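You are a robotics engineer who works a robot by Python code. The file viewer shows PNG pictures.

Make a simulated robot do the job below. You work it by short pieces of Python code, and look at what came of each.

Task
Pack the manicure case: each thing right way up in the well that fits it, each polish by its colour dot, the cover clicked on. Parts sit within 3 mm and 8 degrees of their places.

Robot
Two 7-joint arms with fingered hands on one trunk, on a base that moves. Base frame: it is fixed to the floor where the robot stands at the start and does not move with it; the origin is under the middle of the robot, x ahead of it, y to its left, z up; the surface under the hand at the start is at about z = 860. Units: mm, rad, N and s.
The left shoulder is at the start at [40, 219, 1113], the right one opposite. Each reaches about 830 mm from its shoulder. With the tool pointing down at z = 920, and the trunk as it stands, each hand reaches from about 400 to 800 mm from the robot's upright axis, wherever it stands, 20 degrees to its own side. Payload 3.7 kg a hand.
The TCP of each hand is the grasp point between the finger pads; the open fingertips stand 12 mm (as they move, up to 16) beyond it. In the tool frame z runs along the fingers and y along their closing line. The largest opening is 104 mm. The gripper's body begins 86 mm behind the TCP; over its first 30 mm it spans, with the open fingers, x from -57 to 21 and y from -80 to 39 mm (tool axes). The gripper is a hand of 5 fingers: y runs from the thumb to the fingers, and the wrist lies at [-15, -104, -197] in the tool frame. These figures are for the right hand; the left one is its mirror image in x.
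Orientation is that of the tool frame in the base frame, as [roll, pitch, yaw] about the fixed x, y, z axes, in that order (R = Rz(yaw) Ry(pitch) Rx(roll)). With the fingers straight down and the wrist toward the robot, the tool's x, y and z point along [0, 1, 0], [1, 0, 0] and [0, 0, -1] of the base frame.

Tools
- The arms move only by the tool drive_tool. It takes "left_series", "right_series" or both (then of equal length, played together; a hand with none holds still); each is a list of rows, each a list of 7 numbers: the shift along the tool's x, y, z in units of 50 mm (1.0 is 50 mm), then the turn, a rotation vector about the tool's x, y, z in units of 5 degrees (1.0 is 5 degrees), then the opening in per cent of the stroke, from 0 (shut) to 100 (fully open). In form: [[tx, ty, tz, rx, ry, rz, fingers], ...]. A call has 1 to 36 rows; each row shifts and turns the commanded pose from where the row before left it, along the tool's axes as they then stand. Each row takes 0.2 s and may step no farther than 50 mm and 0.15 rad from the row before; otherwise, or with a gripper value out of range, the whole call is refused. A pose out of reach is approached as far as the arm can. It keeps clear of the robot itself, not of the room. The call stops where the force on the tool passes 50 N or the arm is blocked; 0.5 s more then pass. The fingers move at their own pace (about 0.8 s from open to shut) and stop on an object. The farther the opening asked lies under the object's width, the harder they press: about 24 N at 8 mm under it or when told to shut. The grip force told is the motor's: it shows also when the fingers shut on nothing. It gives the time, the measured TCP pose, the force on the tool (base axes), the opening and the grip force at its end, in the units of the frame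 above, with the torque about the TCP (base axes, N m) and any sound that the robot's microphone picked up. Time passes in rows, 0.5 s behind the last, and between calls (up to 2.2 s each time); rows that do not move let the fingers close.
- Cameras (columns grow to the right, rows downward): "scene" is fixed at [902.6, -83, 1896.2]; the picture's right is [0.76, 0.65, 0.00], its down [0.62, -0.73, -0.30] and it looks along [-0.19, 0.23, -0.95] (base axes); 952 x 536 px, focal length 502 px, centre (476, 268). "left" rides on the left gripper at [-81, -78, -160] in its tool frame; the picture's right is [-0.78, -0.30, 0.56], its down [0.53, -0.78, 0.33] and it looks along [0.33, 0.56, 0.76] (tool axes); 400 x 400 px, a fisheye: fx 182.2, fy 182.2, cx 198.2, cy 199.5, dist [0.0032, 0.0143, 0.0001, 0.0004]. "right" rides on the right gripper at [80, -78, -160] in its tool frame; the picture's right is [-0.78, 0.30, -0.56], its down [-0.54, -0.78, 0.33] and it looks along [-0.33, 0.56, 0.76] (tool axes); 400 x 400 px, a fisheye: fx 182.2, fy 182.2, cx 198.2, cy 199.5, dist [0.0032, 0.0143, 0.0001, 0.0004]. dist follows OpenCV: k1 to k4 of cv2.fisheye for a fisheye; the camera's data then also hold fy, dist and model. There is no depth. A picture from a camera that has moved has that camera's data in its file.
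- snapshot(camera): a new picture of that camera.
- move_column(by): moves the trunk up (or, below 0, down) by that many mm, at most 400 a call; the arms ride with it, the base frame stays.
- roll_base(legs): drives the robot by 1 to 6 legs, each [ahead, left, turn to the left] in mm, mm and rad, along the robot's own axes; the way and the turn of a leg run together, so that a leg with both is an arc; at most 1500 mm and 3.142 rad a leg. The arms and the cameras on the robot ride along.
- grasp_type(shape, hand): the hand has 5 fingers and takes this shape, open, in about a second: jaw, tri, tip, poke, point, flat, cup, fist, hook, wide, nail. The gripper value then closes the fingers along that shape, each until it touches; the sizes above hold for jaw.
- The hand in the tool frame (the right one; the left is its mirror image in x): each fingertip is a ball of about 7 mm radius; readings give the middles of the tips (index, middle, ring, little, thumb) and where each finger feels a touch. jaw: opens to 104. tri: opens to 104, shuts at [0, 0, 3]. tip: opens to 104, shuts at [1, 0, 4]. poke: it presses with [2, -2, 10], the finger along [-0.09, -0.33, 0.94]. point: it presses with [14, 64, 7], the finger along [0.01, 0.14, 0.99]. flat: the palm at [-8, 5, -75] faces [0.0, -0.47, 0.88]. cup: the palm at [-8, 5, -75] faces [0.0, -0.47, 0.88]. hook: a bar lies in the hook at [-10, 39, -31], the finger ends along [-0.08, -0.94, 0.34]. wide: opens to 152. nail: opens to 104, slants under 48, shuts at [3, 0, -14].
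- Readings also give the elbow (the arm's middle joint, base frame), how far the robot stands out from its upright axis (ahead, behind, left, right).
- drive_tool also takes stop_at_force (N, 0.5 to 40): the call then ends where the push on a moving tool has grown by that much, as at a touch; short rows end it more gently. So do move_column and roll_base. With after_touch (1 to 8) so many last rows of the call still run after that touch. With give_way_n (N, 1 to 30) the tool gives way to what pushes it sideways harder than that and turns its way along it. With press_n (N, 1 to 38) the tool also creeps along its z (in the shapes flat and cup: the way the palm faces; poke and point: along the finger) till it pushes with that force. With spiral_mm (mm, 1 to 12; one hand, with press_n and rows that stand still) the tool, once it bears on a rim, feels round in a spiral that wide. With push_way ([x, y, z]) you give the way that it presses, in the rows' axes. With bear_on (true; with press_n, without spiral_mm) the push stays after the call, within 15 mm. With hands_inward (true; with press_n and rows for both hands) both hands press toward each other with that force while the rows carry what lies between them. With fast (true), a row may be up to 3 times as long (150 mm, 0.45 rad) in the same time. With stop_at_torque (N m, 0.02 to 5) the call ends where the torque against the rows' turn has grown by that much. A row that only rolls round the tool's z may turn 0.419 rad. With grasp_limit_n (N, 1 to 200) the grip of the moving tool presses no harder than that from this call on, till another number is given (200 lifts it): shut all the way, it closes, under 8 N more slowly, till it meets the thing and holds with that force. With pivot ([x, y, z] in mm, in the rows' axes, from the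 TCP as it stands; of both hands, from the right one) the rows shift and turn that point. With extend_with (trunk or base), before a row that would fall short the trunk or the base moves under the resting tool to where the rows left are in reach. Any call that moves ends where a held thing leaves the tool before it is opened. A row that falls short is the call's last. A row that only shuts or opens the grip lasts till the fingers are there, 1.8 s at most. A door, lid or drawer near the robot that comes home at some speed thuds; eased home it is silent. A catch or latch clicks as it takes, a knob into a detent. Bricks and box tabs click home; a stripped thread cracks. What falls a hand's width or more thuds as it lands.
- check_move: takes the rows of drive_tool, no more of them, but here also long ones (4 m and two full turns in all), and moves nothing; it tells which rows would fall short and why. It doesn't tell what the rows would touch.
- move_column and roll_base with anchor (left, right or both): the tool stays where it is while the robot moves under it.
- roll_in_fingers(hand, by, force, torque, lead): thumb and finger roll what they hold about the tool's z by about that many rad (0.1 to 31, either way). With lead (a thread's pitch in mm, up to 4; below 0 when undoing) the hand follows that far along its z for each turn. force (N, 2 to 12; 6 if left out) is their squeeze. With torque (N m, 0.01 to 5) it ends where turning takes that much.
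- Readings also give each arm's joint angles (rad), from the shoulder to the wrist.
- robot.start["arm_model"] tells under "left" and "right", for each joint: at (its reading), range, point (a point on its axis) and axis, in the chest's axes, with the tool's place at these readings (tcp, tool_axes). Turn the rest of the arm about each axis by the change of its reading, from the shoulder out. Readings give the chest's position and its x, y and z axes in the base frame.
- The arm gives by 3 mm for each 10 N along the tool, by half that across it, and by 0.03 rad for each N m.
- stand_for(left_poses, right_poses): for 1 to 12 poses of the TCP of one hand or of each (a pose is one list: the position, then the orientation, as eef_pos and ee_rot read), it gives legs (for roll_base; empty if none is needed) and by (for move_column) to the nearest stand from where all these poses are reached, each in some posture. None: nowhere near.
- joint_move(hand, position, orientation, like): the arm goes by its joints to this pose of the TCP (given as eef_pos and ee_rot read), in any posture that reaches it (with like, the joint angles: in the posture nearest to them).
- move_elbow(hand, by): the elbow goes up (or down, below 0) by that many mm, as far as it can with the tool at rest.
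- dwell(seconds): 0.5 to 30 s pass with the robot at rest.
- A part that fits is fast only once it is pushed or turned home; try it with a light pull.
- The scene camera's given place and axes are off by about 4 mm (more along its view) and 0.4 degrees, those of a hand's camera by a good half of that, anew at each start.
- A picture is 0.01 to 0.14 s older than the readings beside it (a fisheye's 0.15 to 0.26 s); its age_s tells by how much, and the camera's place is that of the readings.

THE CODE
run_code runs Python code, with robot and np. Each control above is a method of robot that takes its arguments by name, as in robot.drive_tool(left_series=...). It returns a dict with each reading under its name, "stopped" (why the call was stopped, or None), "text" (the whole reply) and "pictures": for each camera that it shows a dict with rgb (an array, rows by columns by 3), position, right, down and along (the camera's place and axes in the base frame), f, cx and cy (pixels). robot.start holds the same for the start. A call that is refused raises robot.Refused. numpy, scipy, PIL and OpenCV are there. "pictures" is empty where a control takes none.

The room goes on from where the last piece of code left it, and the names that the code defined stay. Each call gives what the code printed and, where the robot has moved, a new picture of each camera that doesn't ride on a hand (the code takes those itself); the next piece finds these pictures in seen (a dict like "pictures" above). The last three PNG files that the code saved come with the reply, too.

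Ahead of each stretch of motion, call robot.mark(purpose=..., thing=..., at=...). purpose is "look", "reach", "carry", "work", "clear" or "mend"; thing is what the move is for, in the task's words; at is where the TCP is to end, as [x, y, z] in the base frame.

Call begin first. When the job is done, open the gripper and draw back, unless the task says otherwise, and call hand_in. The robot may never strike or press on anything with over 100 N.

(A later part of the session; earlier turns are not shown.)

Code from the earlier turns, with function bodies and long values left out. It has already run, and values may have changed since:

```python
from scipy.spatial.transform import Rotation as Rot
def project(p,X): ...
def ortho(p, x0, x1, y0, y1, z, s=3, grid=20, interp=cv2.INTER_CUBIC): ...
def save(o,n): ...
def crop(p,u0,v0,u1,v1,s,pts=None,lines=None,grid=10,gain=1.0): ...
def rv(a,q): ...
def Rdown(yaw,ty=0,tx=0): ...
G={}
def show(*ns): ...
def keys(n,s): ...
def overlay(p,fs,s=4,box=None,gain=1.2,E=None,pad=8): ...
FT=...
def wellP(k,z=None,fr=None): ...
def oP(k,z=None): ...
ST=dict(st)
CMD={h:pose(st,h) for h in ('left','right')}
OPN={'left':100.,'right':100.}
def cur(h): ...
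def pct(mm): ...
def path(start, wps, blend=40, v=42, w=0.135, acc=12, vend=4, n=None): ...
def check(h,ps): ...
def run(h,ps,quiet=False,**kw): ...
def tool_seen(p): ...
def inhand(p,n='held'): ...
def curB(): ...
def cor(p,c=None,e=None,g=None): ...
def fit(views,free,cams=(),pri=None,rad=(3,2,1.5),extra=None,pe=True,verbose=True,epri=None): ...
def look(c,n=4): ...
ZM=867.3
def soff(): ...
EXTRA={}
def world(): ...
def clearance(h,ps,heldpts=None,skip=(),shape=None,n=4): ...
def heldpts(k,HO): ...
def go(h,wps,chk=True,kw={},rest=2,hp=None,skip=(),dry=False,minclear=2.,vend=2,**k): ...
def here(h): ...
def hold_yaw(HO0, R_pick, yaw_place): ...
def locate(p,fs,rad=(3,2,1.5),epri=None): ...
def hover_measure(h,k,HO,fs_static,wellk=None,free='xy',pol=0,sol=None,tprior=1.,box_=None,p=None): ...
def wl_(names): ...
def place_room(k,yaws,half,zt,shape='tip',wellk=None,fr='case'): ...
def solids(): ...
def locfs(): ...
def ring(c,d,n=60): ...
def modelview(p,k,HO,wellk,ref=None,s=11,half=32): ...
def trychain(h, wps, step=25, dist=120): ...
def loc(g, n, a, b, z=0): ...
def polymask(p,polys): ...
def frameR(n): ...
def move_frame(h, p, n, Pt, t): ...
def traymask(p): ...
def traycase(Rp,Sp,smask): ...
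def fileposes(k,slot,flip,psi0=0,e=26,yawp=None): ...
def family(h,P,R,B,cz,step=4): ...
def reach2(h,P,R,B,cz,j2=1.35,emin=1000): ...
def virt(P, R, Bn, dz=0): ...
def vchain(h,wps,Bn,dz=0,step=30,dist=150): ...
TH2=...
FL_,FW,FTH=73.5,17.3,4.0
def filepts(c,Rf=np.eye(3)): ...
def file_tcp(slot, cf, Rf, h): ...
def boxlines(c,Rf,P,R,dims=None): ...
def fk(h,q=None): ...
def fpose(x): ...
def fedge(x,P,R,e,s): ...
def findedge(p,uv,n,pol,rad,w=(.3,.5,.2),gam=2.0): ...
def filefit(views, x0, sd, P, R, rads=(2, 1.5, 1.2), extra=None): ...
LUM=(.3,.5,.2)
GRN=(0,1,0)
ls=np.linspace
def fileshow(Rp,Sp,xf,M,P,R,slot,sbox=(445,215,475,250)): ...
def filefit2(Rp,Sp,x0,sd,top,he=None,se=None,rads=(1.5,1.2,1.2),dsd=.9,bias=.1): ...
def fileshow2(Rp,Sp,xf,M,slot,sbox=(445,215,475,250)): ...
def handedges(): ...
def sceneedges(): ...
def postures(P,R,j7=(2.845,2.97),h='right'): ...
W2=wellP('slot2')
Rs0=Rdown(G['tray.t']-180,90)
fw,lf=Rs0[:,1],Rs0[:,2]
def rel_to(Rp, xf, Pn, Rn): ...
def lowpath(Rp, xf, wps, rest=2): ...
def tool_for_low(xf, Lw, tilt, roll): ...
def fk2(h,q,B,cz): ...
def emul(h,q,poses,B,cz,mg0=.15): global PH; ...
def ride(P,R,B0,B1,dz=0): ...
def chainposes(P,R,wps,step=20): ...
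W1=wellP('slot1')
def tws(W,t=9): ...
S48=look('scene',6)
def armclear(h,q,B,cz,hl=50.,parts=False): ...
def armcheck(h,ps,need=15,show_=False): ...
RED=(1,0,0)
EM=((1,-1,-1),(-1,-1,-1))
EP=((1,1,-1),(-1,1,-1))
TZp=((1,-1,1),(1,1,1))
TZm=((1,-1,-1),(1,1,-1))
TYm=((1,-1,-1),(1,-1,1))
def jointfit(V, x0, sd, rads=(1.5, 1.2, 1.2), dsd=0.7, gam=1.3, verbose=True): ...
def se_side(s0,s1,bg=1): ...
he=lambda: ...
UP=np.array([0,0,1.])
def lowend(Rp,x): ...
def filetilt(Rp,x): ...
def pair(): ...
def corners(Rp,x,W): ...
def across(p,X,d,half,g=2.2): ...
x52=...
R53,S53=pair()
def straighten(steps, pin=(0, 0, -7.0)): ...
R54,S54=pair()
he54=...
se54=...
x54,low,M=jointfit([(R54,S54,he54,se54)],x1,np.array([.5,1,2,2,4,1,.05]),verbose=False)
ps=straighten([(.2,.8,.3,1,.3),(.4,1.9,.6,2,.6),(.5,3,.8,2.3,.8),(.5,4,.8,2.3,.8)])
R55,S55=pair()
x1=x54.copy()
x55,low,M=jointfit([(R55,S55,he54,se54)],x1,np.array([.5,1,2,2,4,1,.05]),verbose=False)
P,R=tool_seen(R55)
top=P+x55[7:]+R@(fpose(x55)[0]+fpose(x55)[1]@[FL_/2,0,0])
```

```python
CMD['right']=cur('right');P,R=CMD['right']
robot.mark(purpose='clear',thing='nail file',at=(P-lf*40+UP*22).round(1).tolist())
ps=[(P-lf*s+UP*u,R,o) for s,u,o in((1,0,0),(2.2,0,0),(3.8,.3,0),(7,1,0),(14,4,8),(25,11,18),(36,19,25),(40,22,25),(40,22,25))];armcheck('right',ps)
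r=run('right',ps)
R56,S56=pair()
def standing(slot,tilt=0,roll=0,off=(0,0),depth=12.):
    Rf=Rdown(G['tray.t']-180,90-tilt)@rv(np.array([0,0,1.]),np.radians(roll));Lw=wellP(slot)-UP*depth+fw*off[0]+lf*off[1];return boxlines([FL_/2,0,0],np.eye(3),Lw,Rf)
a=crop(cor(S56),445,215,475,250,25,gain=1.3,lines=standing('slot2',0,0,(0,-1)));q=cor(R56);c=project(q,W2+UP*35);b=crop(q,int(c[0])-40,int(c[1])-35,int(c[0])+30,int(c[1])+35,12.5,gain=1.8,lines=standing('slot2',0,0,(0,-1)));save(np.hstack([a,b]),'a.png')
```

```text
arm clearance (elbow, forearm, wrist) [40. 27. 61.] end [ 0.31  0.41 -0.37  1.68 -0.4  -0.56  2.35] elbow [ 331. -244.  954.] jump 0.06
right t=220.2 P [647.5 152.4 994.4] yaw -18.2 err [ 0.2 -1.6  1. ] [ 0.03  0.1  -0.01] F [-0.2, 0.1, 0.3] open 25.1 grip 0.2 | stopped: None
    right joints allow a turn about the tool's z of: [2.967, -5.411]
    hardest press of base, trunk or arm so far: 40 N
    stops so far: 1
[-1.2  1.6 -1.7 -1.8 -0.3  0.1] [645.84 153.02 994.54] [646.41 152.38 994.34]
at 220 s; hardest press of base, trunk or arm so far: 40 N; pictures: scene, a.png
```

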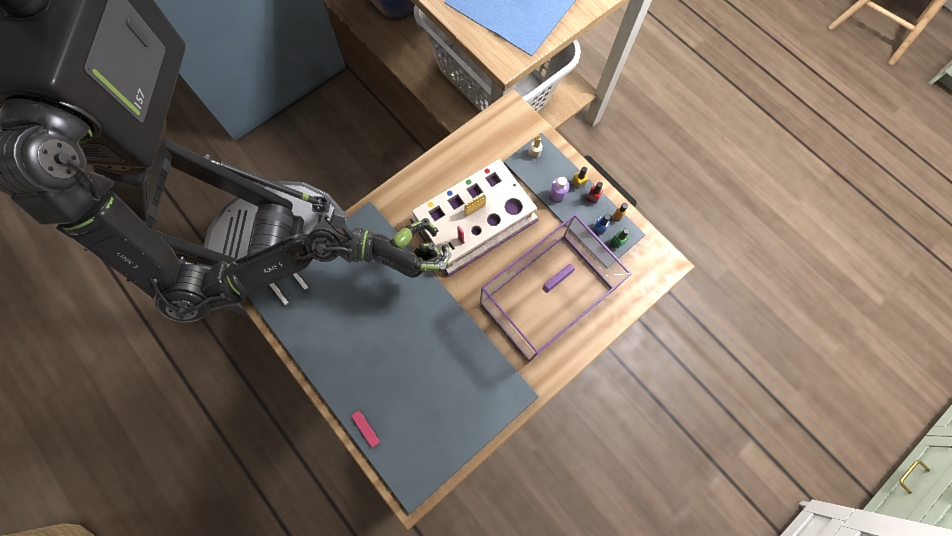

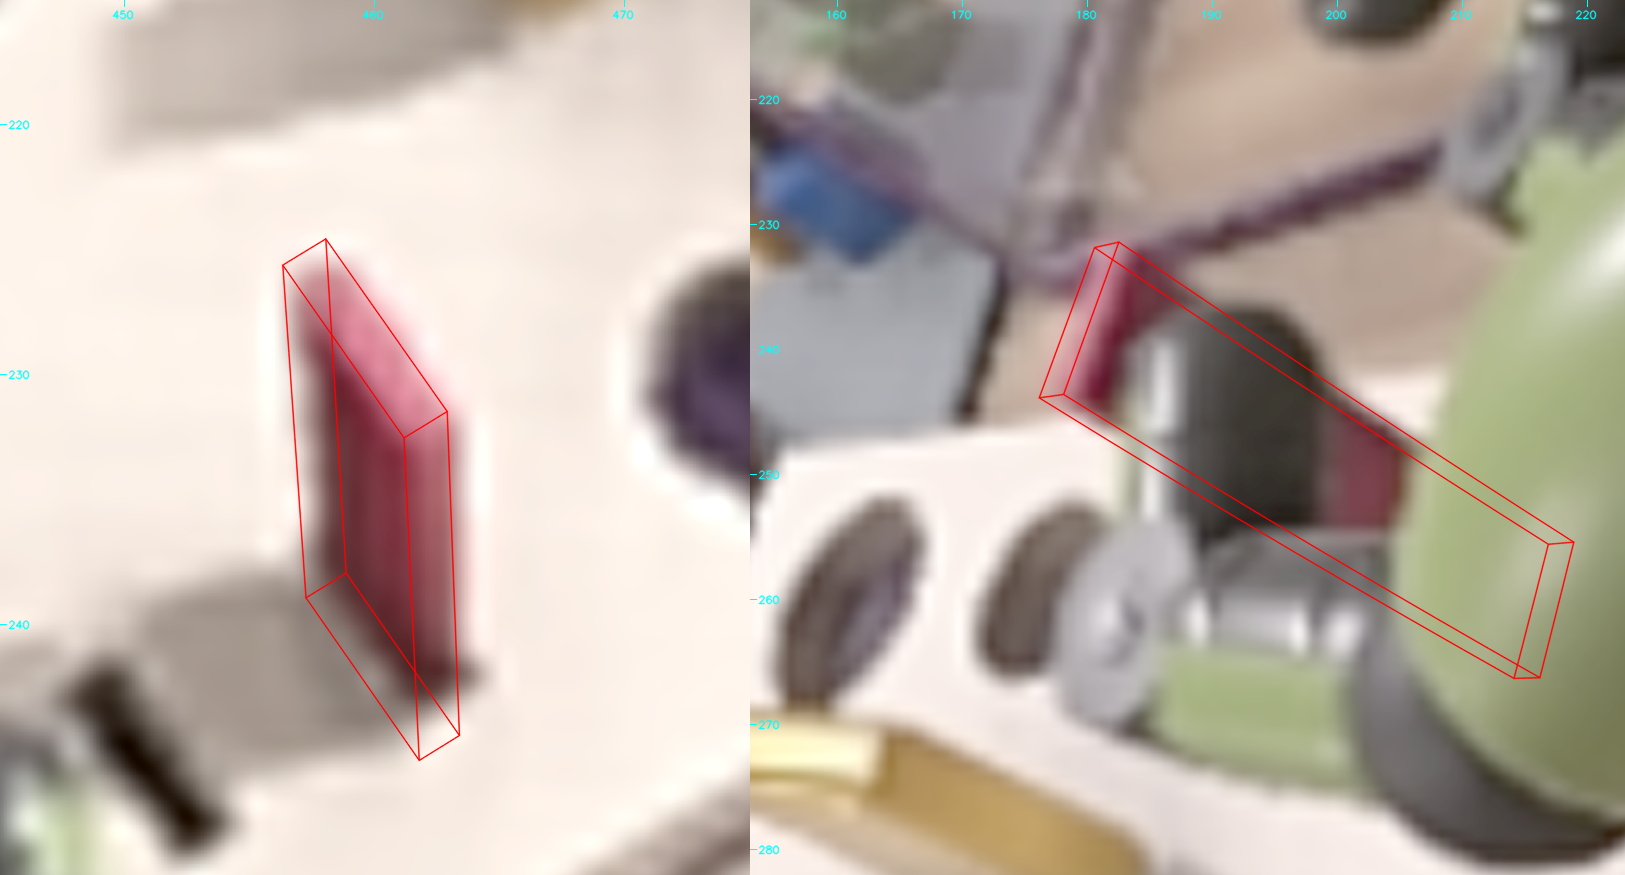

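```python
EXTRA.pop('bristles',None);EXTRA['fileAP']=(*W2[:2],W2[2]+62,G['tray.t'],5,18)
G['s_fileB.w']=73.5;G['s_fileB.l']=17.5
fit([(S56,[FT['fileB']]),(S48,[FT['fileB']])],keys('fileB','xyt')+['s_fileB.l'],rad=(2,1.5));G['fileB.z']=871.8;fit([(S56,[FT['fileB']]),(S48,[FT['fileB']])],keys('fileB','xyt')+['s_fileB.l'],rad=(2,1.5));show('fileB','s_fileB')
save(ortho(cor(S56),690,810,-270,-170,ZM,8,grid=10),'a.png')
RpB=Rdown(G['fileB.t']);eB=25;PgB=np.r_[oP('fileB')[:2],884]+RpB[:,0]*eB
P0,R0=here('right')
wB=[(np.array([640,20,1030.]),Rdown(8,48)),(PgB+[-15,40,70],Rdown(62,5),pct(24)),(PgB,RpB)]
ps=go('right',wB,dry=True,blend=[60,40]);qs=armcheck('right',ps,show_=True)
xB=np.array([-.2,-7.2,11,.7,-13.2,.5,4.37,0,0,0])
Ph,Rh=tool_for_low(xB,W1+UP*9,11,3)
wC=[(PgB+[-3,4,30],RpB),(np.array([680,-60,1020.]),Rdown(25,42)),(Ph+[0,0,20]-lf*55,Rh),(Ph+[0,0,14],Rh),(Ph,Rh)]
pp=path((PgB-[0,0,20]-soff(),RpB,0),[(np.array(w[0],float)-soff(),w[1],0) for w in wC],blend=[25,70,35,10],v=38,w=.13)
fin=[tool_for_low(xB,W1+UP*h_,11,3) for h_ in(0,-6,-12)]+[tool_for_low(xB,W1-UP*12-lf*12,11,1)]
B=curB();cz=ST['chest position'][2];q2=emul('right',qs[-1],[x[:2] for x in pp]+[(P-soff(),R) for P,R in fin],B,cz)
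for q in q2: print(q.round(2),fk2('right',q,B,cz)[0][3].round(),armclear('right',q,B,cz,parts=True))
print(check('right',ps[::2]+pp[::2]))
```

```text
fit [('scene', 44, 0.18), ('scene', 44, 0.11)]
fit [('scene', 44, 0.18), ('scene', 44, 0.11)]
fileB x=753.8(0.3) y=-215.9(0.2) z=871.8(0.3) t=77.1(0.3)
s_fileB w=73.5(0.3) l=17.8(0.3)
rows 22 clearance [('table', (5.7, 19)), ('fileAP', (25.5, 0)), ('tray', (47.5, 0)), ('post7', (63.1, 0)), ('post1', (64.0, 0)), ('thandle', (71.8, 0))]
arm clearance (elbow, forearm, wrist) [47. 49. 89.] end [ 0.78  1.1  -0.72  0.81  1.87 -1.19 -1.29] elbow [ 436. -362. 1129.] jump 0.35
[ 0.31  0.46 -0.4   1.71 -0.35 -0.58  2.35] [47. 49. 89.]
[ 0.33  0.56 -0.43  1.74 -0.25 -0.6   2.31] [ 69.  67. 100.]
[ 0.36  0.71 -0.49  1.8  -0.08 -0.62  2.26] [107.  97. 113.]
[ 0.42  0.89 -0.57  1.84  0.13 -0.61  2.18] [159. 134. 136.]
[ 0.5   1.05 -0.67  1.87  0.36 -0.58  2.05] [210. 171. 164.]
[ 0.61  1.18 -0.77  1.87  0.63 -0.55  1.85] [253. 204. 194.]
[ 0.71  1.27 -0.84  1.85  0.92 -0.53  1.55] [282. 228. 219.]
[ 0.75  1.31 -0.86  1.8   1.19 -0.54  1.2 ] [297. 239. 240.]
[ 0.75  1.34 -0.86  1.73  1.42 -0.55  0.86] [304. 241. 248.]
[ 0.75  1.34 -0.84  1.65  1.6  -0.6   0.54] [306. 242. 241.]
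[ 0.73  1.33 -0.81  1.57  1.72 -0.67  0.28] [304. 242. 237.]
[ 0.72  1.32 -0.78  1.49  1.79 -0.76  0.05] [301. 243. 235.]
[ 0.74  1.3  -0.77  1.42  1.83 -0.84 -0.15] [298. 243. 235.]
[ 0.75  1.29 -0.75  1.34  1.84 -0.93 -0.33] [293. 244. 236.]
[ 0.77  1.27 -0.75  1.26  1.83 -1.   -0.5 ] [289. 244. 236.]
[ 0.78  1.24 -0.74  1.18  1.82 -1.07 -0.67] [283. 240. 233.]
[ 0.77  1.2  -0.73  1.07  1.84 -1.11 -0.9 ] [271. 223. 215.]
[ 0.76  1.15 -0.72  0.94  1.86 -1.15 -1.1 ] [257. 204. 196.]
[ 0.77  1.12 -0.72  0.85  1.87 -1.18 -1.23] [247. 193. 185.]
[ 0.78  1.1  -0.72  0.81  1.87 -1.19 -1.29] [243. 188. 180.]
[ 0.78  1.1  -0.72  0.81  1.87 -1.19 -1.29] [243. 188. 180.]
[ 0.78  1.1  -0.72  0.81  1.87 -1.19 -1.29] [243. 188. 180.]
[ 0.77  1.09 -0.73  0.79  1.88 -1.18 -1.31] [ 436. -359. 1125.] [237. 179. 171.]
[ 0.78  1.12 -0.72  0.86  1.87 -1.19 -1.25] [ 434. -367. 1133.] [249. 197. 189.]
[ 0.8   1.16 -0.72  0.93  1.89 -1.2  -1.11] [ 433. -375. 1142.] [262. 217. 208.]
[ 0.79  1.17 -0.71  0.98  1.91 -1.17 -0.96] [ 431. -379. 1144.] [265. 221. 211.]
[ 0.78  1.19 -0.71  1.04  1.94 -1.14 -0.81] [ 429. -383. 1146.] [269. 225. 214.]
[ 0.76  1.2  -0.7   1.1   1.96 -1.09 -0.66] [ 427. -387. 1148.] [272. 228. 216.]
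[ 0.75  1.22 -0.7   1.16  1.98 -1.03 -0.5 ] [ 424. -392. 1151.] [277. 232. 219.]
[ 0.74  1.25 -0.71  1.23  1.99 -0.97 -0.34] [ 421. -398. 1155.] [282. 235. 222.]
[ 0.73  1.27 -0.72  1.3   2.   -0.9  -0.17] [ 419. -402. 1158.] [288. 238. 226.]
[ 0.72  1.29 -0.73  1.37  1.98 -0.83  0.01] [ 416. -407. 1163.] [293. 241. 229.]
[ 0.7   1.31 -0.75  1.45  1.97 -0.73  0.17] [ 414. -411. 1165.] [297. 239. 227.]
[ 0.68  1.32 -0.77  1.53  1.95 -0.59  0.33] [ 411. -415. 1166.] [299. 231. 219.]
[ 0.65  1.32 -0.8   1.6   1.89 -0.43  0.49] [ 409. -416. 1164.] [298. 218. 205.]
[ 0.65  1.31 -0.86  1.66  1.74 -0.26  0.73] [ 410. -414. 1160.] [292. 200. 190.]
[ 0.4   1.2  -0.57  1.71  1.22 -0.24  1.21] [ 400. -407. 1119.] [256. 178. 186.]
[ 0.23  0.97 -0.3   1.75  0.89 -0.34  1.41] [ 377. -383. 1054.] [195. 150. 161.]
[ 0.18  0.75 -0.16  1.77  0.67 -0.41  1.48] [ 350. -346. 1000.] [134. 112. 136.]
[ 0.16  0.52 -0.07  1.78  0.49 -0.43  1.51] [ 319. -300.  960.] [ 76.  71. 117.]
[ 0.16  0.31 -0.01  1.77  0.33 -0.41  1.52] [ 287. -249.  934.] [ 60.  33. 106.]
[ 0.18  0.09  0.05  1.72  0.18 -0.34  1.51] [ 255. -189.  922.] [51. 33. 91.]
[ 0.25 -0.01  0.06  1.61  0.11 -0.29  1.5 ] [ 253. -152.  927.] [53. 34. 86.]
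[ 0.3  -0.04  0.06  1.53  0.08 -0.25  1.49] [ 258. -136.  932.] [54. 34. 79.]
[ 0.29 -0.04  0.05  1.5   0.08 -0.22  1.5 ] [ 258. -137.  931.] [54. 30. 70.]
[ 0.29 -0.03  0.05  1.47  0.09 -0.19  1.49] [ 257. -138.  931.] [54. 26. 61.]
[ 0.29 -0.03  0.05  1.46  0.09 -0.17  1.5 ] [ 257. -140.  931.] [53. 23. 55.]
[ 0.29 -0.03  0.04  1.44  0.09 -0.15  1.5 ] [ 257. -141.  930.] [53. 20. 49.]
[ 0.25  0.01  0.03  1.47  0.11 -0.13  1.49] [ 255. -155.  927.] [51. 13. 46.]
every row is in reach
right fingertips at the last pose, as now bent (base frame): [[673.0, 161.0, 994.0], [640.0, 137.0, 984.0], [634.0, 132.0, 967.0], [631.0, 126.0, 956.0], [634.0, 173.0, 996.0]]
at 220 s; hardest press of base, trunk or arm so far: 40 N; pictures: scene, a.png
```

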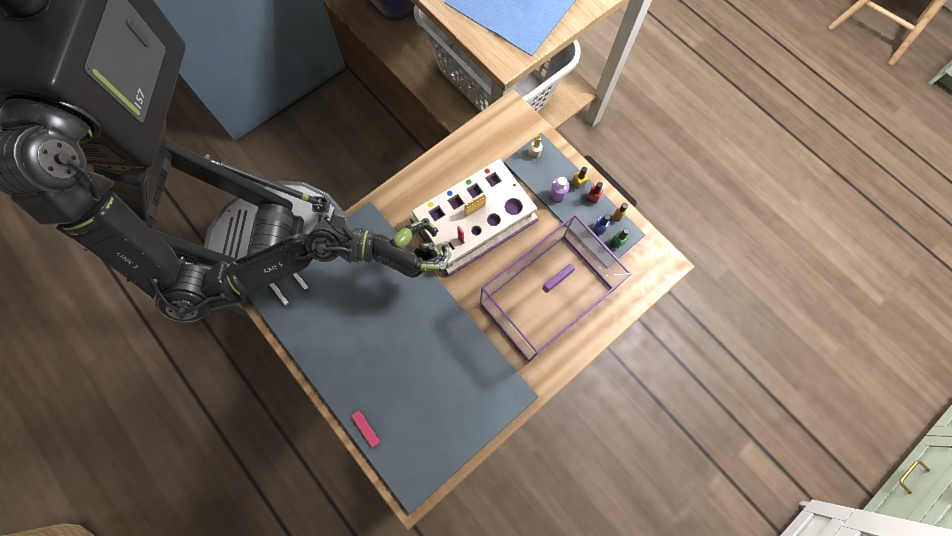

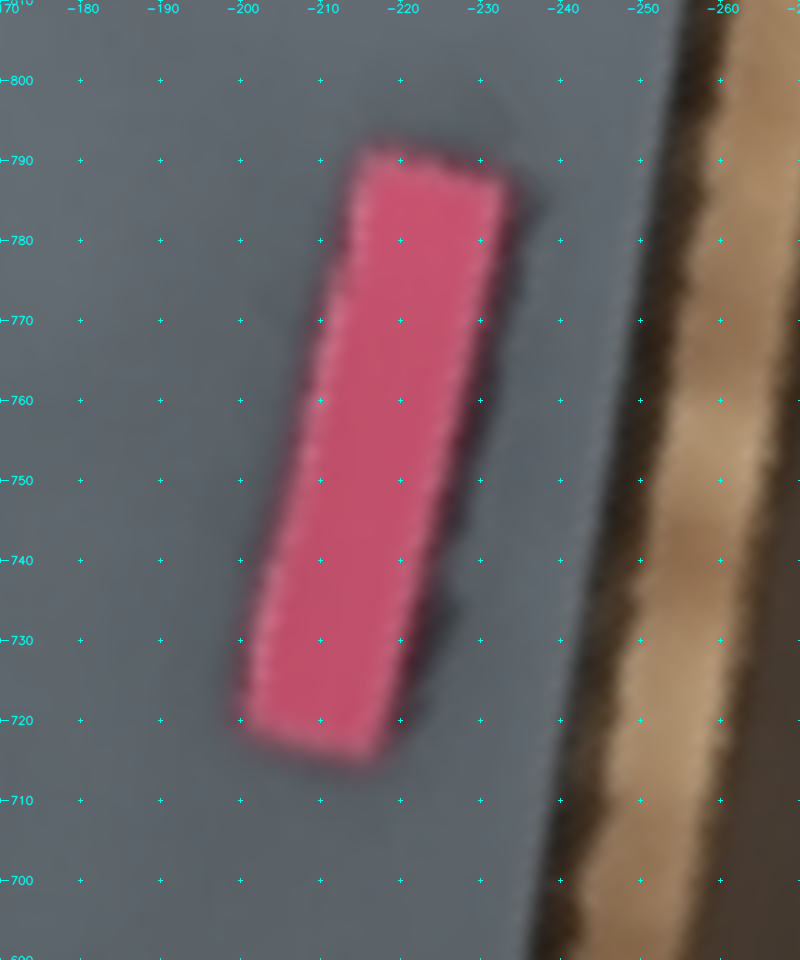

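```python
PgB[2]=874;wB[-1]=(PgB,RpB,pct(23.5));wB[1]=(wB[1][0],wB[1][1],pct(23.5))
robot.mark(purpose='reach',thing='second nail file',at=np.r_[PgB[:2],860].round(1).tolist())
r=go('right',wB,blend=[60,40],skip=('table',));print(ST['right_fingertips'],ST['right_joint angles'],ST['right_elbow'])
R57=look('right');R57['mask']=polymask(R57,[[(205,258),(207,240),(216,228),(209,226),(211,216),(250,208),(250,285),(175,285),(183,240),(190,232),(199,232),(203,240),(203,250)],[(194,216),(198,222),(207,221),(212,205),(200,200)]])
R57['e']=locate(R57,[FT['fileB']])['e'];hf=inhand(R57,'fileB');print(R57['e'].round(1),tool_seen(R57)[0],here('right')[0],hf[0].round(2),Rot.from_matrix(hf[1]).as_euler('xyz',degrees=True))
save(overlay(R57,[FT['fileB']],13,box=(160,185,240,275),gain=1.5),'a.png')
```

```text
rows 22 clearance [('fileAP', (25.5, 0)), ('tray', (47.5, 0)), ('post7', (63.1, 0)), ('post1', (64.0, 0)), ('thandle', (71.8, 0)), ('post4', (74.9, 0))]
right t=225.1 P [ 732.5 -209.9  871.8] yaw 77.2 err [ 2.   0.4 -2.3] [0.13 0.15 0.17] F [0.7, 0.6, -0.2] open 24.3 grip 0.0 | stopped: None
    left_mean force: [0.37, 0.27, -0.23]
    right_mean force: [0.14, -0.35, 0.07]
    right joints allow a turn about the tool's z of: [0.698, -0.175]
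    hardest press of base, trunk or arm so far: 40 N
    stops so far: 1
[[2.3, 19.7, -13.4], [-7.6, -4.1, -48.2], [-25.6, -7.2, -54.6], [-36.2, -8.1, -61.7], [1.2, -19.4, -14.8]] [0.86, 1.096, -0.897, 0.766, 1.986, -1.143, -1.333] [438.4, -359.9, 1134.2]
[ 0.1  0.4  0.1  0.7 -0.2 -0.2] [ 731.42203169 -209.79111029  871.48040823] [ 731.40934592 -209.92318224  871.7378649 ] [-23.18  -0.99  -0.35] [ 1.79925738e+02 -9.93307290e-02  9.01323562e+01]
at 225 s; hardest press of base, trunk or arm so far: 40 N; pictures: scene, a.png
```

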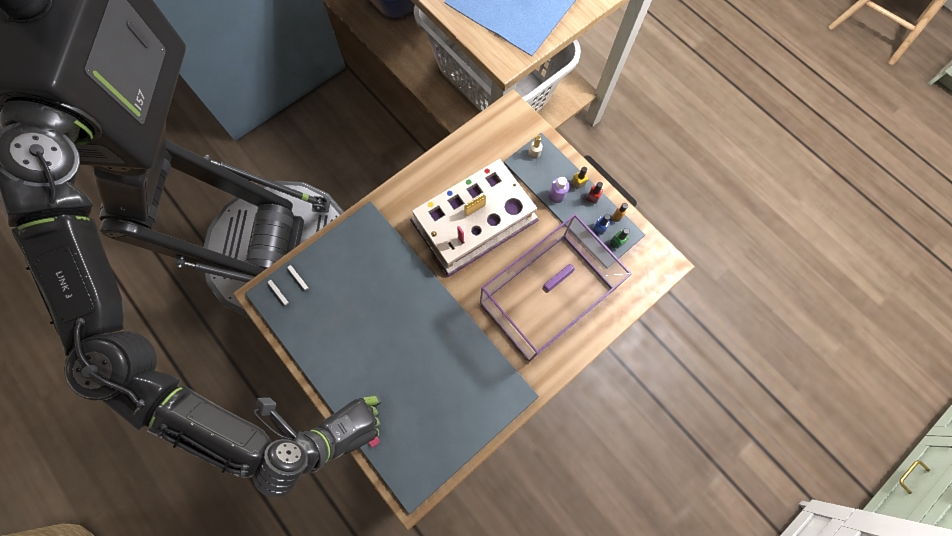

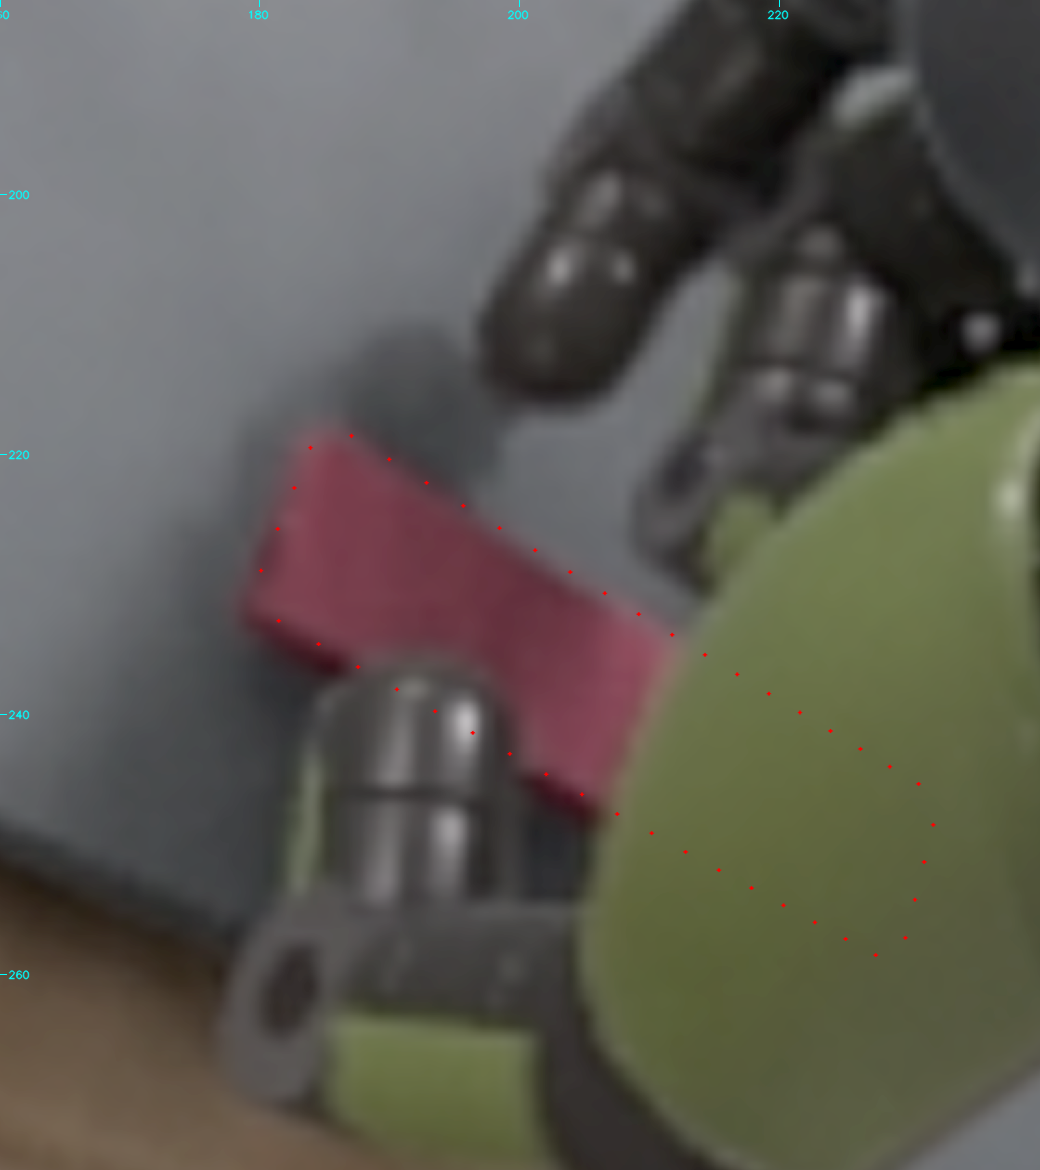

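```python
CMD['right']=cur('right');P,R=CMD['right'];o=OPN['right'];d=R@np.array([1.8,-.9,0])
r=run('right',[(P+d-UP*3.5,R,o),(P+d-UP*6.8,R,o)],quiet=True)
CMD['right']=cur('right');P,R=CMD['right']
r=run('right',[(P,R,o)]*5,press_n=3);print(here('right')[0])
assert here('right')[0][2]<862.3
CMD['right']=cur('right');P,R=CMD['right']
r=run('right',[(P,R,0)]*3,press_n=3,grasp_limit_n=5);print(ST['right_fingertips'],here('right')[0])
R58=look('right');R58['mask']=polymask(R58,[TH2]);R58['e']=locate(R58,[FT['fileB']])['e'];hf=inhand(R58,'fileB');print(R58['e'].round(1),tool_seen(R58)[0],hf[0].round(2),Rot.from_matrix(hf[1]).as_euler('xyz',degrees=True))
save(overlay(R58,[FT['fileB']],13,box=(160,185,240,275),gain=1.5),'a.png')
```

```text
right t=227.2 P [ 730.4 -210.1  860.8] yaw 77.2 err [ 2.7 -0.2 -5.3] [ 0.11 -0.03 -0.  ] F [0.7, -0.6, 2.7] open 24.8 grip 0.1 | stopped: None
    left_mean force: [0.25, -0.08, -0.2]
    right_mean force: [0.23, -0.33, 0.7]
    right_touch: [[6.1, 14.7, -6.3], -, -, -, [1.6, -19.8, -7.1]]
    right joints allow a turn about the tool's z of: [0.698, -0.175]
    hardest press of base, trunk or arm so far: 40 N
    stops so far: 1
[ 729.30934592 -210.12318224  860.7378649 ]
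right t=228.3 P [ 730.  -208.7  861. ] yaw 77.2 err [-0.4  1.4  0.2] [0. 0. 0.] F [0.9, 1.0, 2.5] open 15.3 grip 5.0 | stopped: None
    left_mean force: [-0.11, -0.08, 0.17]
    right_mean force: [1.21, 1.36, 3.12]
    right_touch: [[3.2, 11.6, -9.1], -, -, -, [1.9, -10.2, -10.8]]
    right joints allow a turn about the tool's z of: [0.698, -0.175]
    hardest press of base, trunk or arm so far: 40 N
    stops so far: 1
[[3.5, 13.7, -14.2], [-8.3, -4.3, -49.9], [-24.5, -7.0, -58.4], [-36.2, -7.7, -64.1], [1.3, -15.0, -16.0]] [ 728.90934592 -208.72318224  860.9378649 ]
[-0.1  1.2 -0.2  2.   0.2  0.4] [ 728.71255097 -209.13887276  861.24184429] [-25.95  -0.95 -10.6 ] [179.92577291  -0.34968051  90.102201  ]
at 228 s; hardest press of base, trunk or arm so far: 40 N; pictures: scene, a.png
```

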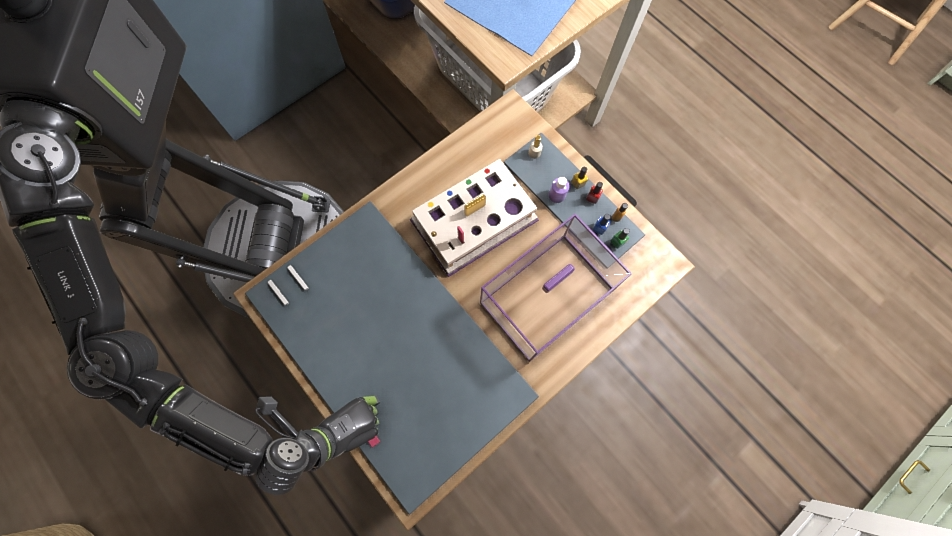

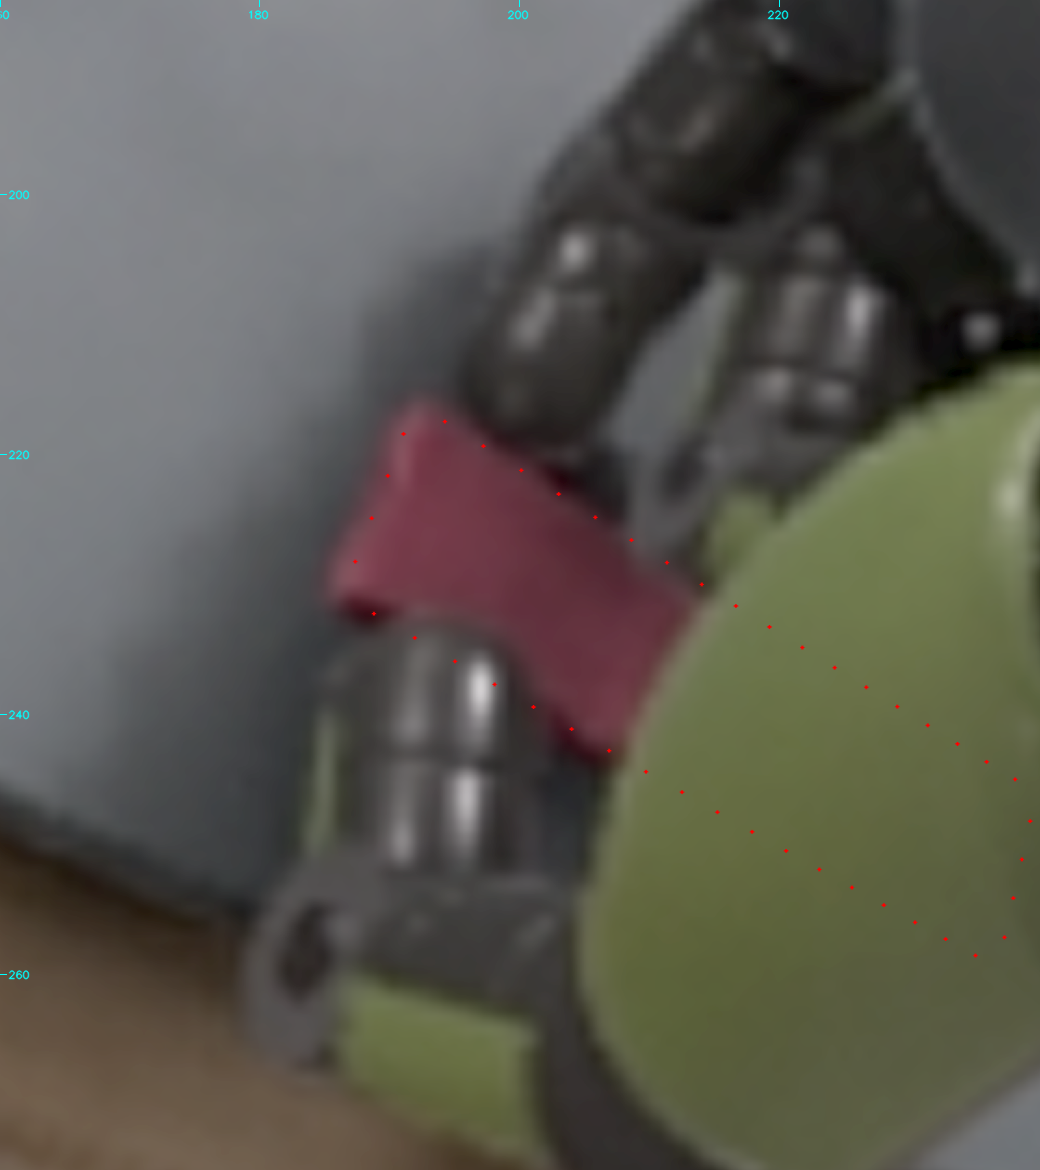

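```python
xB=np.array([-.4,-7.5,10,.7,-12,0,4.37,0,0,0])
Ph,Rh=tool_for_low(xB,W1+UP*20,12,19)
P0,R0=here('right');q0=np.array(ST['right_joint angles']);B=curB();cz=ST['chest position'][2]
fin=chainposes(Ph,Rh,[tool_for_low(xB,W1+UP*3,12,3),tool_for_low(xB,W1-UP*12-lf*10,12,1)])
def carryB(mid,Rm,dry=True):
    CMD['right']=cur('right');P,R=CMD['right'];pre=[(P+UP*z,R,0) for z in(5,13,21)]
    W_=[(P0+[0,0,48],R0),(np.array(mid,float),Rm),(Ph+UP*8-lf*55,Rh),(Ph,Rh)]
    return pre+path(pre[-1],[(w[0]-soff(),w[1],0) for w in W_],blend=[20,70,30],v=38,w=.13,vend=6)
for mid,Rm in(([680,-60,1020],Rdown(25,42)),([660,0,1020],Rdown(10,35)),([660,-30,1010],Rdown(0,30)),([670,-40,1000],Rdown(-10,35)),([650,0,1030],Rdown(8,48)),([680,-60,1000],Rdown(10,15))):
    pp=carryB(mid,Rm);q2=emul('right',q0,[x[:2] for x in pp]+[(P-soff(),R) for P,R in fin],B,cz);cl=np.array([armclear('right',q,B,cz,parts=True) for q in q2]);n=len(pp)
    print(mid,n,'carry',cl[:n].min(0),'insert',cl[n:].min(0),q2[n-1].round(2),fk2('right',q2[n-1],B,cz)[0][3].round(),'min |J6| %.2f'%np.abs(np.array(q2)[:n,5]).min(),'jump %.2f'%np.abs(np.diff(q2,axis=0)).max(),check('right',pp).split('\n')[0][:60])
```

```text
Traceback (most recent call last):
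  File "code144", line 10, in <module>
    pp=carryB(mid,Rm);q2=emul('right',q0,[x[:2] for x in pp]+[(P-soff(),R) for P,R in fin],B,cz);cl=np.array([armclear('right',q,B,cz,parts=True) for q in q2]);n=len(pp)
  File "code144", line 6, in carryB
    CMD['right']=cur('right');P,R=CMD['right'];pre=[(P+UP*z,R,0) for z in(5,13,21)]
                 ~~~^^^^^^^^^
  File "code15", line 8, in cur
    def cur(h): return pose(ST,h)
                       ~~~~^^^^^^
  File "code4", line 2, in pose
    def pose(r,h): return np.array(r[h+'_eef_pos'],float),Rm(r[h+'_ee_rot'])
                                                          ~~^^^^^^^^^^^^^^^^
TypeError: 'numpy.ndarray' object is not callable
at 228 s; hardest press of base, trunk or arm so far: 40 N; pictures: none, as the robot has not moved
```

```python
def Rm(e): return Rot.from_euler('xyz',e).as_matrix()
print(np.abs(cur('right')[1]-R0).max())
for mid_,Rmid in(([680,-60,1020],Rdown(25,42)),([660,0,1020],Rdown(10,35)),([660,-30,1010],Rdown(0,30)),([670,-40,1000],Rdown(-10,35)),([650,0,1030],Rdown(8,48)),([680,-60,1000],Rdown(10,15))):
    pp=carryB(mid_,Rmid);q2=emul('right',q0,[x[:2] for x in pp]+[(P-soff(),R) for P,R in fin],B,cz);cl=np.array([armclear('right',q,B,cz,parts=True) for q in q2]);n=len(pp)
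    print(mid_,n,'carry',cl[:n].min(0),'insert',cl[n:].min(0),q2[n-1].round(2),fk2('right',q2[n-1],B,cz)[0][3].round(),'min |J6| %.2f'%np.abs(np.array(q2)[:n,5]).min(),'jump %.2f'%np.abs(np.diff(q2,axis=0)).max(),check('right',pp).split('\n')[0][:60])
```

```text
0.0
[680, -60, 1020] 26 carry [ 40.  27. 109.] insert [36. 14. 41.] [ 0.37  0.16 -0.15  1.57 -0.17 -0.59  2.19] [ 309. -170.  942.] min |J6| 0.25 jump 0.50 every row is in reach
[660, 0, 1020] 27 carry [ 36.  40. 102.] insert [37. 14. 37.] [ 0.43  0.35 -0.38  1.57 -0.27 -0.64  2.56] [ 349. -209.  962.] min |J6| 0.63 jump 0.30 every row is in reach
[660, -30, 1010] 27 carry [ 46.  57. 100.] insert [35. 18. 40.] [ 0.48  0.45 -0.52  1.57 -0.3  -0.67  2.74] [ 371. -226.  978.] min |J6| 0.65 jump 0.32 every row is in reach
[670, -40, 1000] 28 carry [ 51.  60. 100.] insert [36. 19. 40.] [ 0.49  0.47 -0.55  1.57 -0.31 -0.68  2.78] [ 375. -229.  982.] min |J6| 0.54 jump 0.34 every row is in reach
[650, 0, 1030] 26 carry [ 36.  39. 102.] insert [37. 14. 37.] [ 0.43  0.35 -0.38  1.57 -0.27 -0.64  2.55] [ 348. -208.  961.] min |J6| 0.45 jump 0.37 every row is in reach
[680, -60, 1000] 28 carry [ 37.  46. 101.] insert [36. 15. 37.] [ 0.45  0.39 -0.43  1.57 -0.28 -0.65  2.63] [ 357. -216.  967.] min |J6| 0.65 jump 0.28 every row is in reach
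at 228 s; hardest press of base, trunk or arm so far: 40 N; pictures: scene
```

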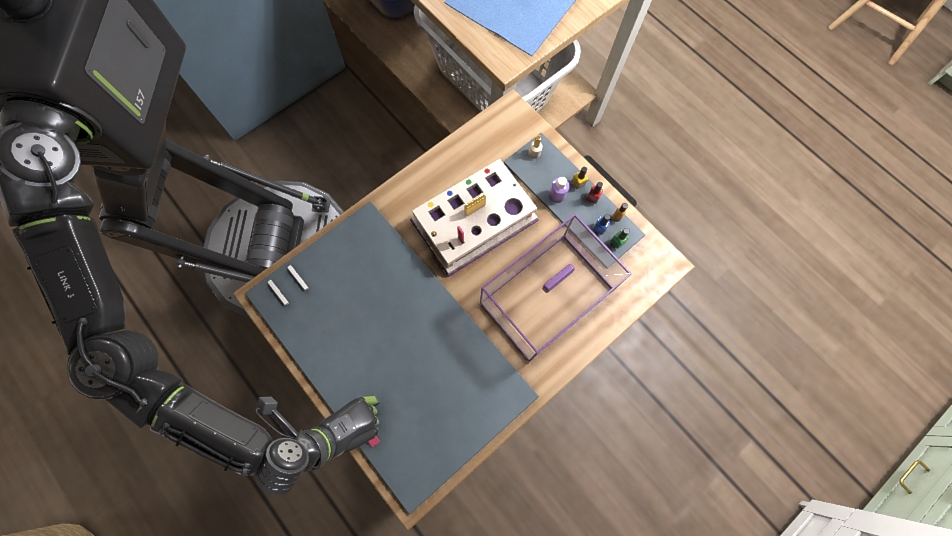

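```python
Ph,Rh=tool_for_low(xB,W1+UP*19-lf*2,12,19)
pp=carryB([660,-30,1010],Rdown(0,30));pp+=[pp[-1]]*2;print(len(pp),clearance('right',pp,filepts(*fpose(xB)),skip=('table',)));armcheck('right',pp)
robot.mark(purpose='carry',thing='second nail file',at=[650,170,976])
r=run('right',pp);print(ST['right_fingertips'],ST['right_joint angles'],ST['right_elbow'])
R59,S59=pair()
sb=(436,226,476,266);fileshow2(R59,S59,xB,[],'slot1',sb);save(crop(cor(S59),*sb,23,gain=1.4),'c.png')
```

```text
29 [('fileAP', (11.7, 26)), ('held-fileAP', (13.6, 26)), ('held-tray', (15.8, 26)), ('tray', (23.3, 26)), ('held-post7', (36.3, 25)), ('held-post1', (37.0, 26))]
arm clearance (elbow, forearm, wrist) [46. 56. 99.] end [ 0.47  0.45 -0.51  1.58 -0.31 -0.67  2.74] elbow [ 370. -228.  977.] jump 0.32
right t=234.9 P [ 675.   173.7 1001.7] yaw -21.0 err [ 0.1 -0.7 -0.1] [-0.27 -0.11  0.17] F [-0.1, 0.3, -0.1] open 13.2 grip 4.5 | stopped: None
    left_mean force: [-0.05, -0.11, 0.03]
    right_mean force: [-0.26, 0.26, -0.26]
    right_touch: [[-0.3, 9.1, -8.4], -, -, -, [0.4, -9.9, -7.6]]
    right joints allow a turn about the tool's z of: [2.443, -0.524]
    hardest press of base, trunk or arm so far: 40 N
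    stops so far: 1
[[3.3, 12.9, -13.4], [-8.1, -2.7, -56.8], [-25.2, -5.7, -62.7], [-37.5, -5.6, -68.8], [3.0, -15.5, -14.7]] [0.431, 0.367, -0.396, 1.583, -0.264, -0.641, 2.566] [351.1, -212.3, 963.1]
[-0.8  2.  -1.4 -0.7 -0.   0.6] [ 672.79  174.24 1002.7 ] [ 673.91  173.68 1001.64]
at 235 s; hardest press of base, trunk or arm so far: 40 N; pictures: scene, a.png, c.png
```

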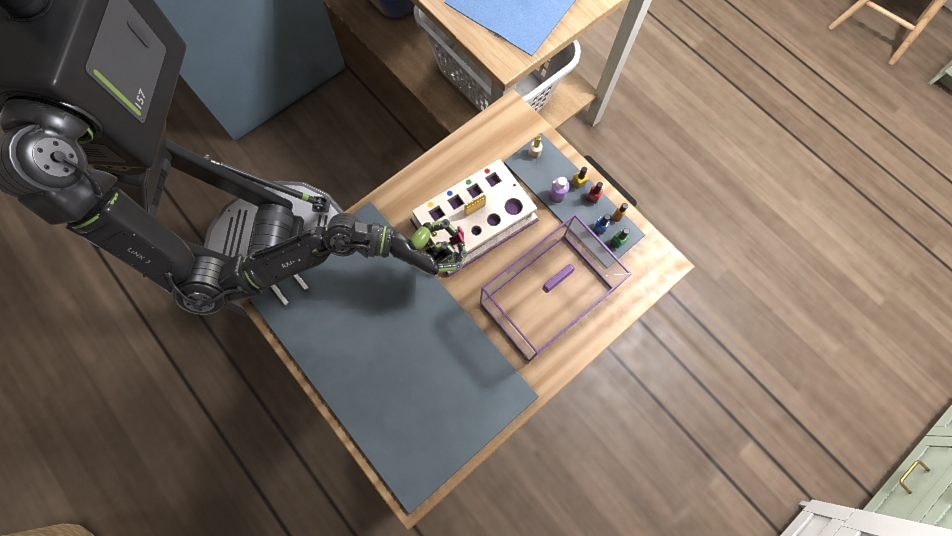

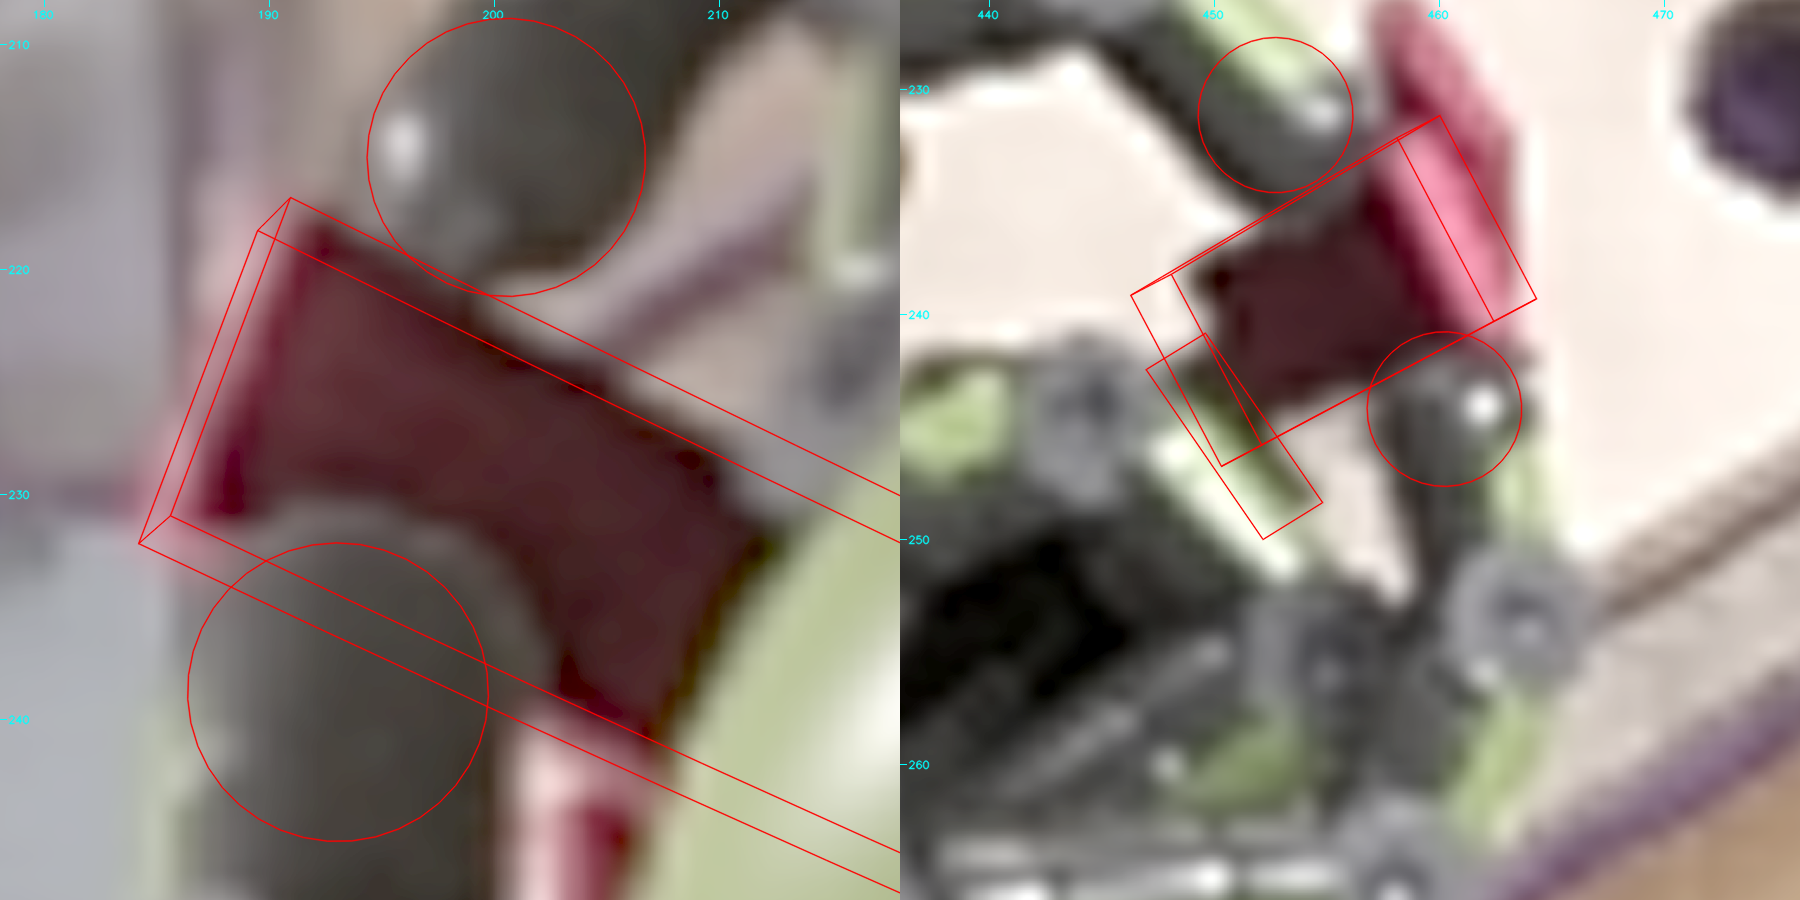

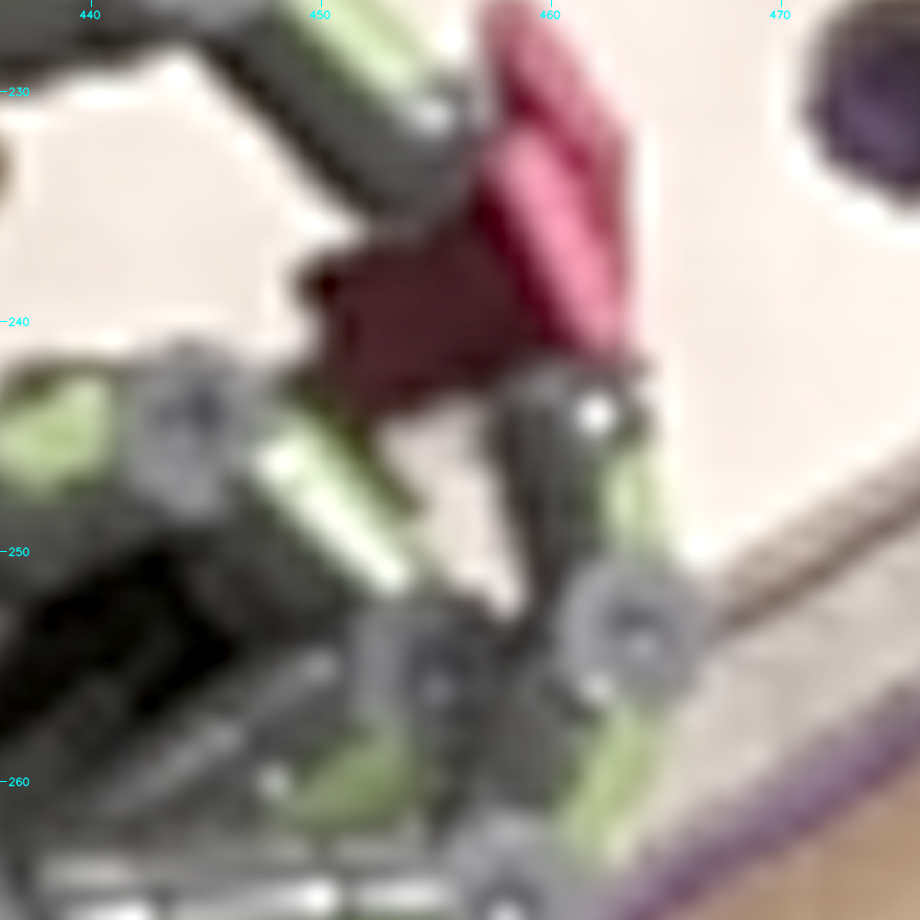

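```python
BZm=((-1,-1,-1),(-1,1,-1))
se59=[(EM,ls(.66,.88,4),(0,-1,0),1,GRN,.25),(((1,1,1),(-1,1,1)),ls(.68,.92,4),(0,1,0),1,GRN,.3),(BZm,[.15,.25,.35],(0,0,-1),1,GRN,.25),(TZm,ls(.2,.85,5),(0,0,1),1,RED,.3),(TZp,ls(.2,.7,4),(0,0,1),-1,LUM,.5),(TYm,[.5],(0,-1,0),-1,LUM,.6)]
he59=[(EP,np.r_[ls(.02,.06,2),ls(.17,.3,4)],(0,1,0),1,GRN,.7),(((1,-1,1),(-1,-1,1)),ls(.31,.345,3),(0,-1,0),1,GRN,.7),(TZm,ls(.15,.85,5),(1,0,0),1,LUM,.8)]
x1=xB.copy();x1[4]=-6.5;x1[5]=-1.5;x1[1]=-8.3;x1[2]=9.5
x59,low,M=jointfit([(R59,S59,he59,se59)],x1,np.array([.6,1,1.5,2,4,2,.1]),rads=(1.8,1.3,1.1));print('lower end (up,fwd,left)',Rs0.T@(low-W1),filetilt(R59,x59))
fileshow2(R59,S59,x59,M,'slot1',(440,226,470,256))
```

```text
x [-0.62 -8.07 10.45  0.44 -6.82  0.34  4.36 -0.04 -0.15] sd [0.38 0.63 0.55 1.69 0.4  0.76 0.1  0.09 0.22] shifts [ 0.1 -0.5 -0.1] 
lower end [647.76 165.35 943.73] sd (up,fwd,left) [0.87 0.42 0.42]
   0 right ((1, 1, -1), (-1, 1, -1)) [ 0.04  0.09  0.37 -0.17  0.55  0.13]
   0 right ((1, -1, 1), (-1, -1, 1)) [-0.13 -0.17  0.62]
   0 right ((1, -1, -1), (1, 1, -1)) [-0.14 -0.01  0.16 -0.24 -0.18]
   0 scene ((1, -1, -1), (-1, -1, -1)) [ 0.29  0.02 -0.11 -0.04]
   0 scene ((1, 1, 1), (-1, 1, 1)) [-0.01  0.08  0.07 -0.05]
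   0 scene ((-1, -1, -1), (-1, 1, -1)) [-0.03  0.04 -0.03]
   0 scene ((1, -1, -1), (1, 1, -1)) [-0.07 -0.04 -0.02  0.02  0.14]
   0 scene ((1, -1, 1), (1, 1, 1)) [-0.05 -0.07  0.12  0.26]
   0 scene ((1, -1, -1), (1, -1, 1)) [0.37]
lower end (up,fwd,left) [19.47660768 -0.77879351  1.9984042 ] (np.float64(6.87651403560267), np.float64(19.037213013288053), np.float64(-4.059233510538832))
at 235 s; hardest press of base, trunk or arm so far: 40 N; pictures: a.png
```

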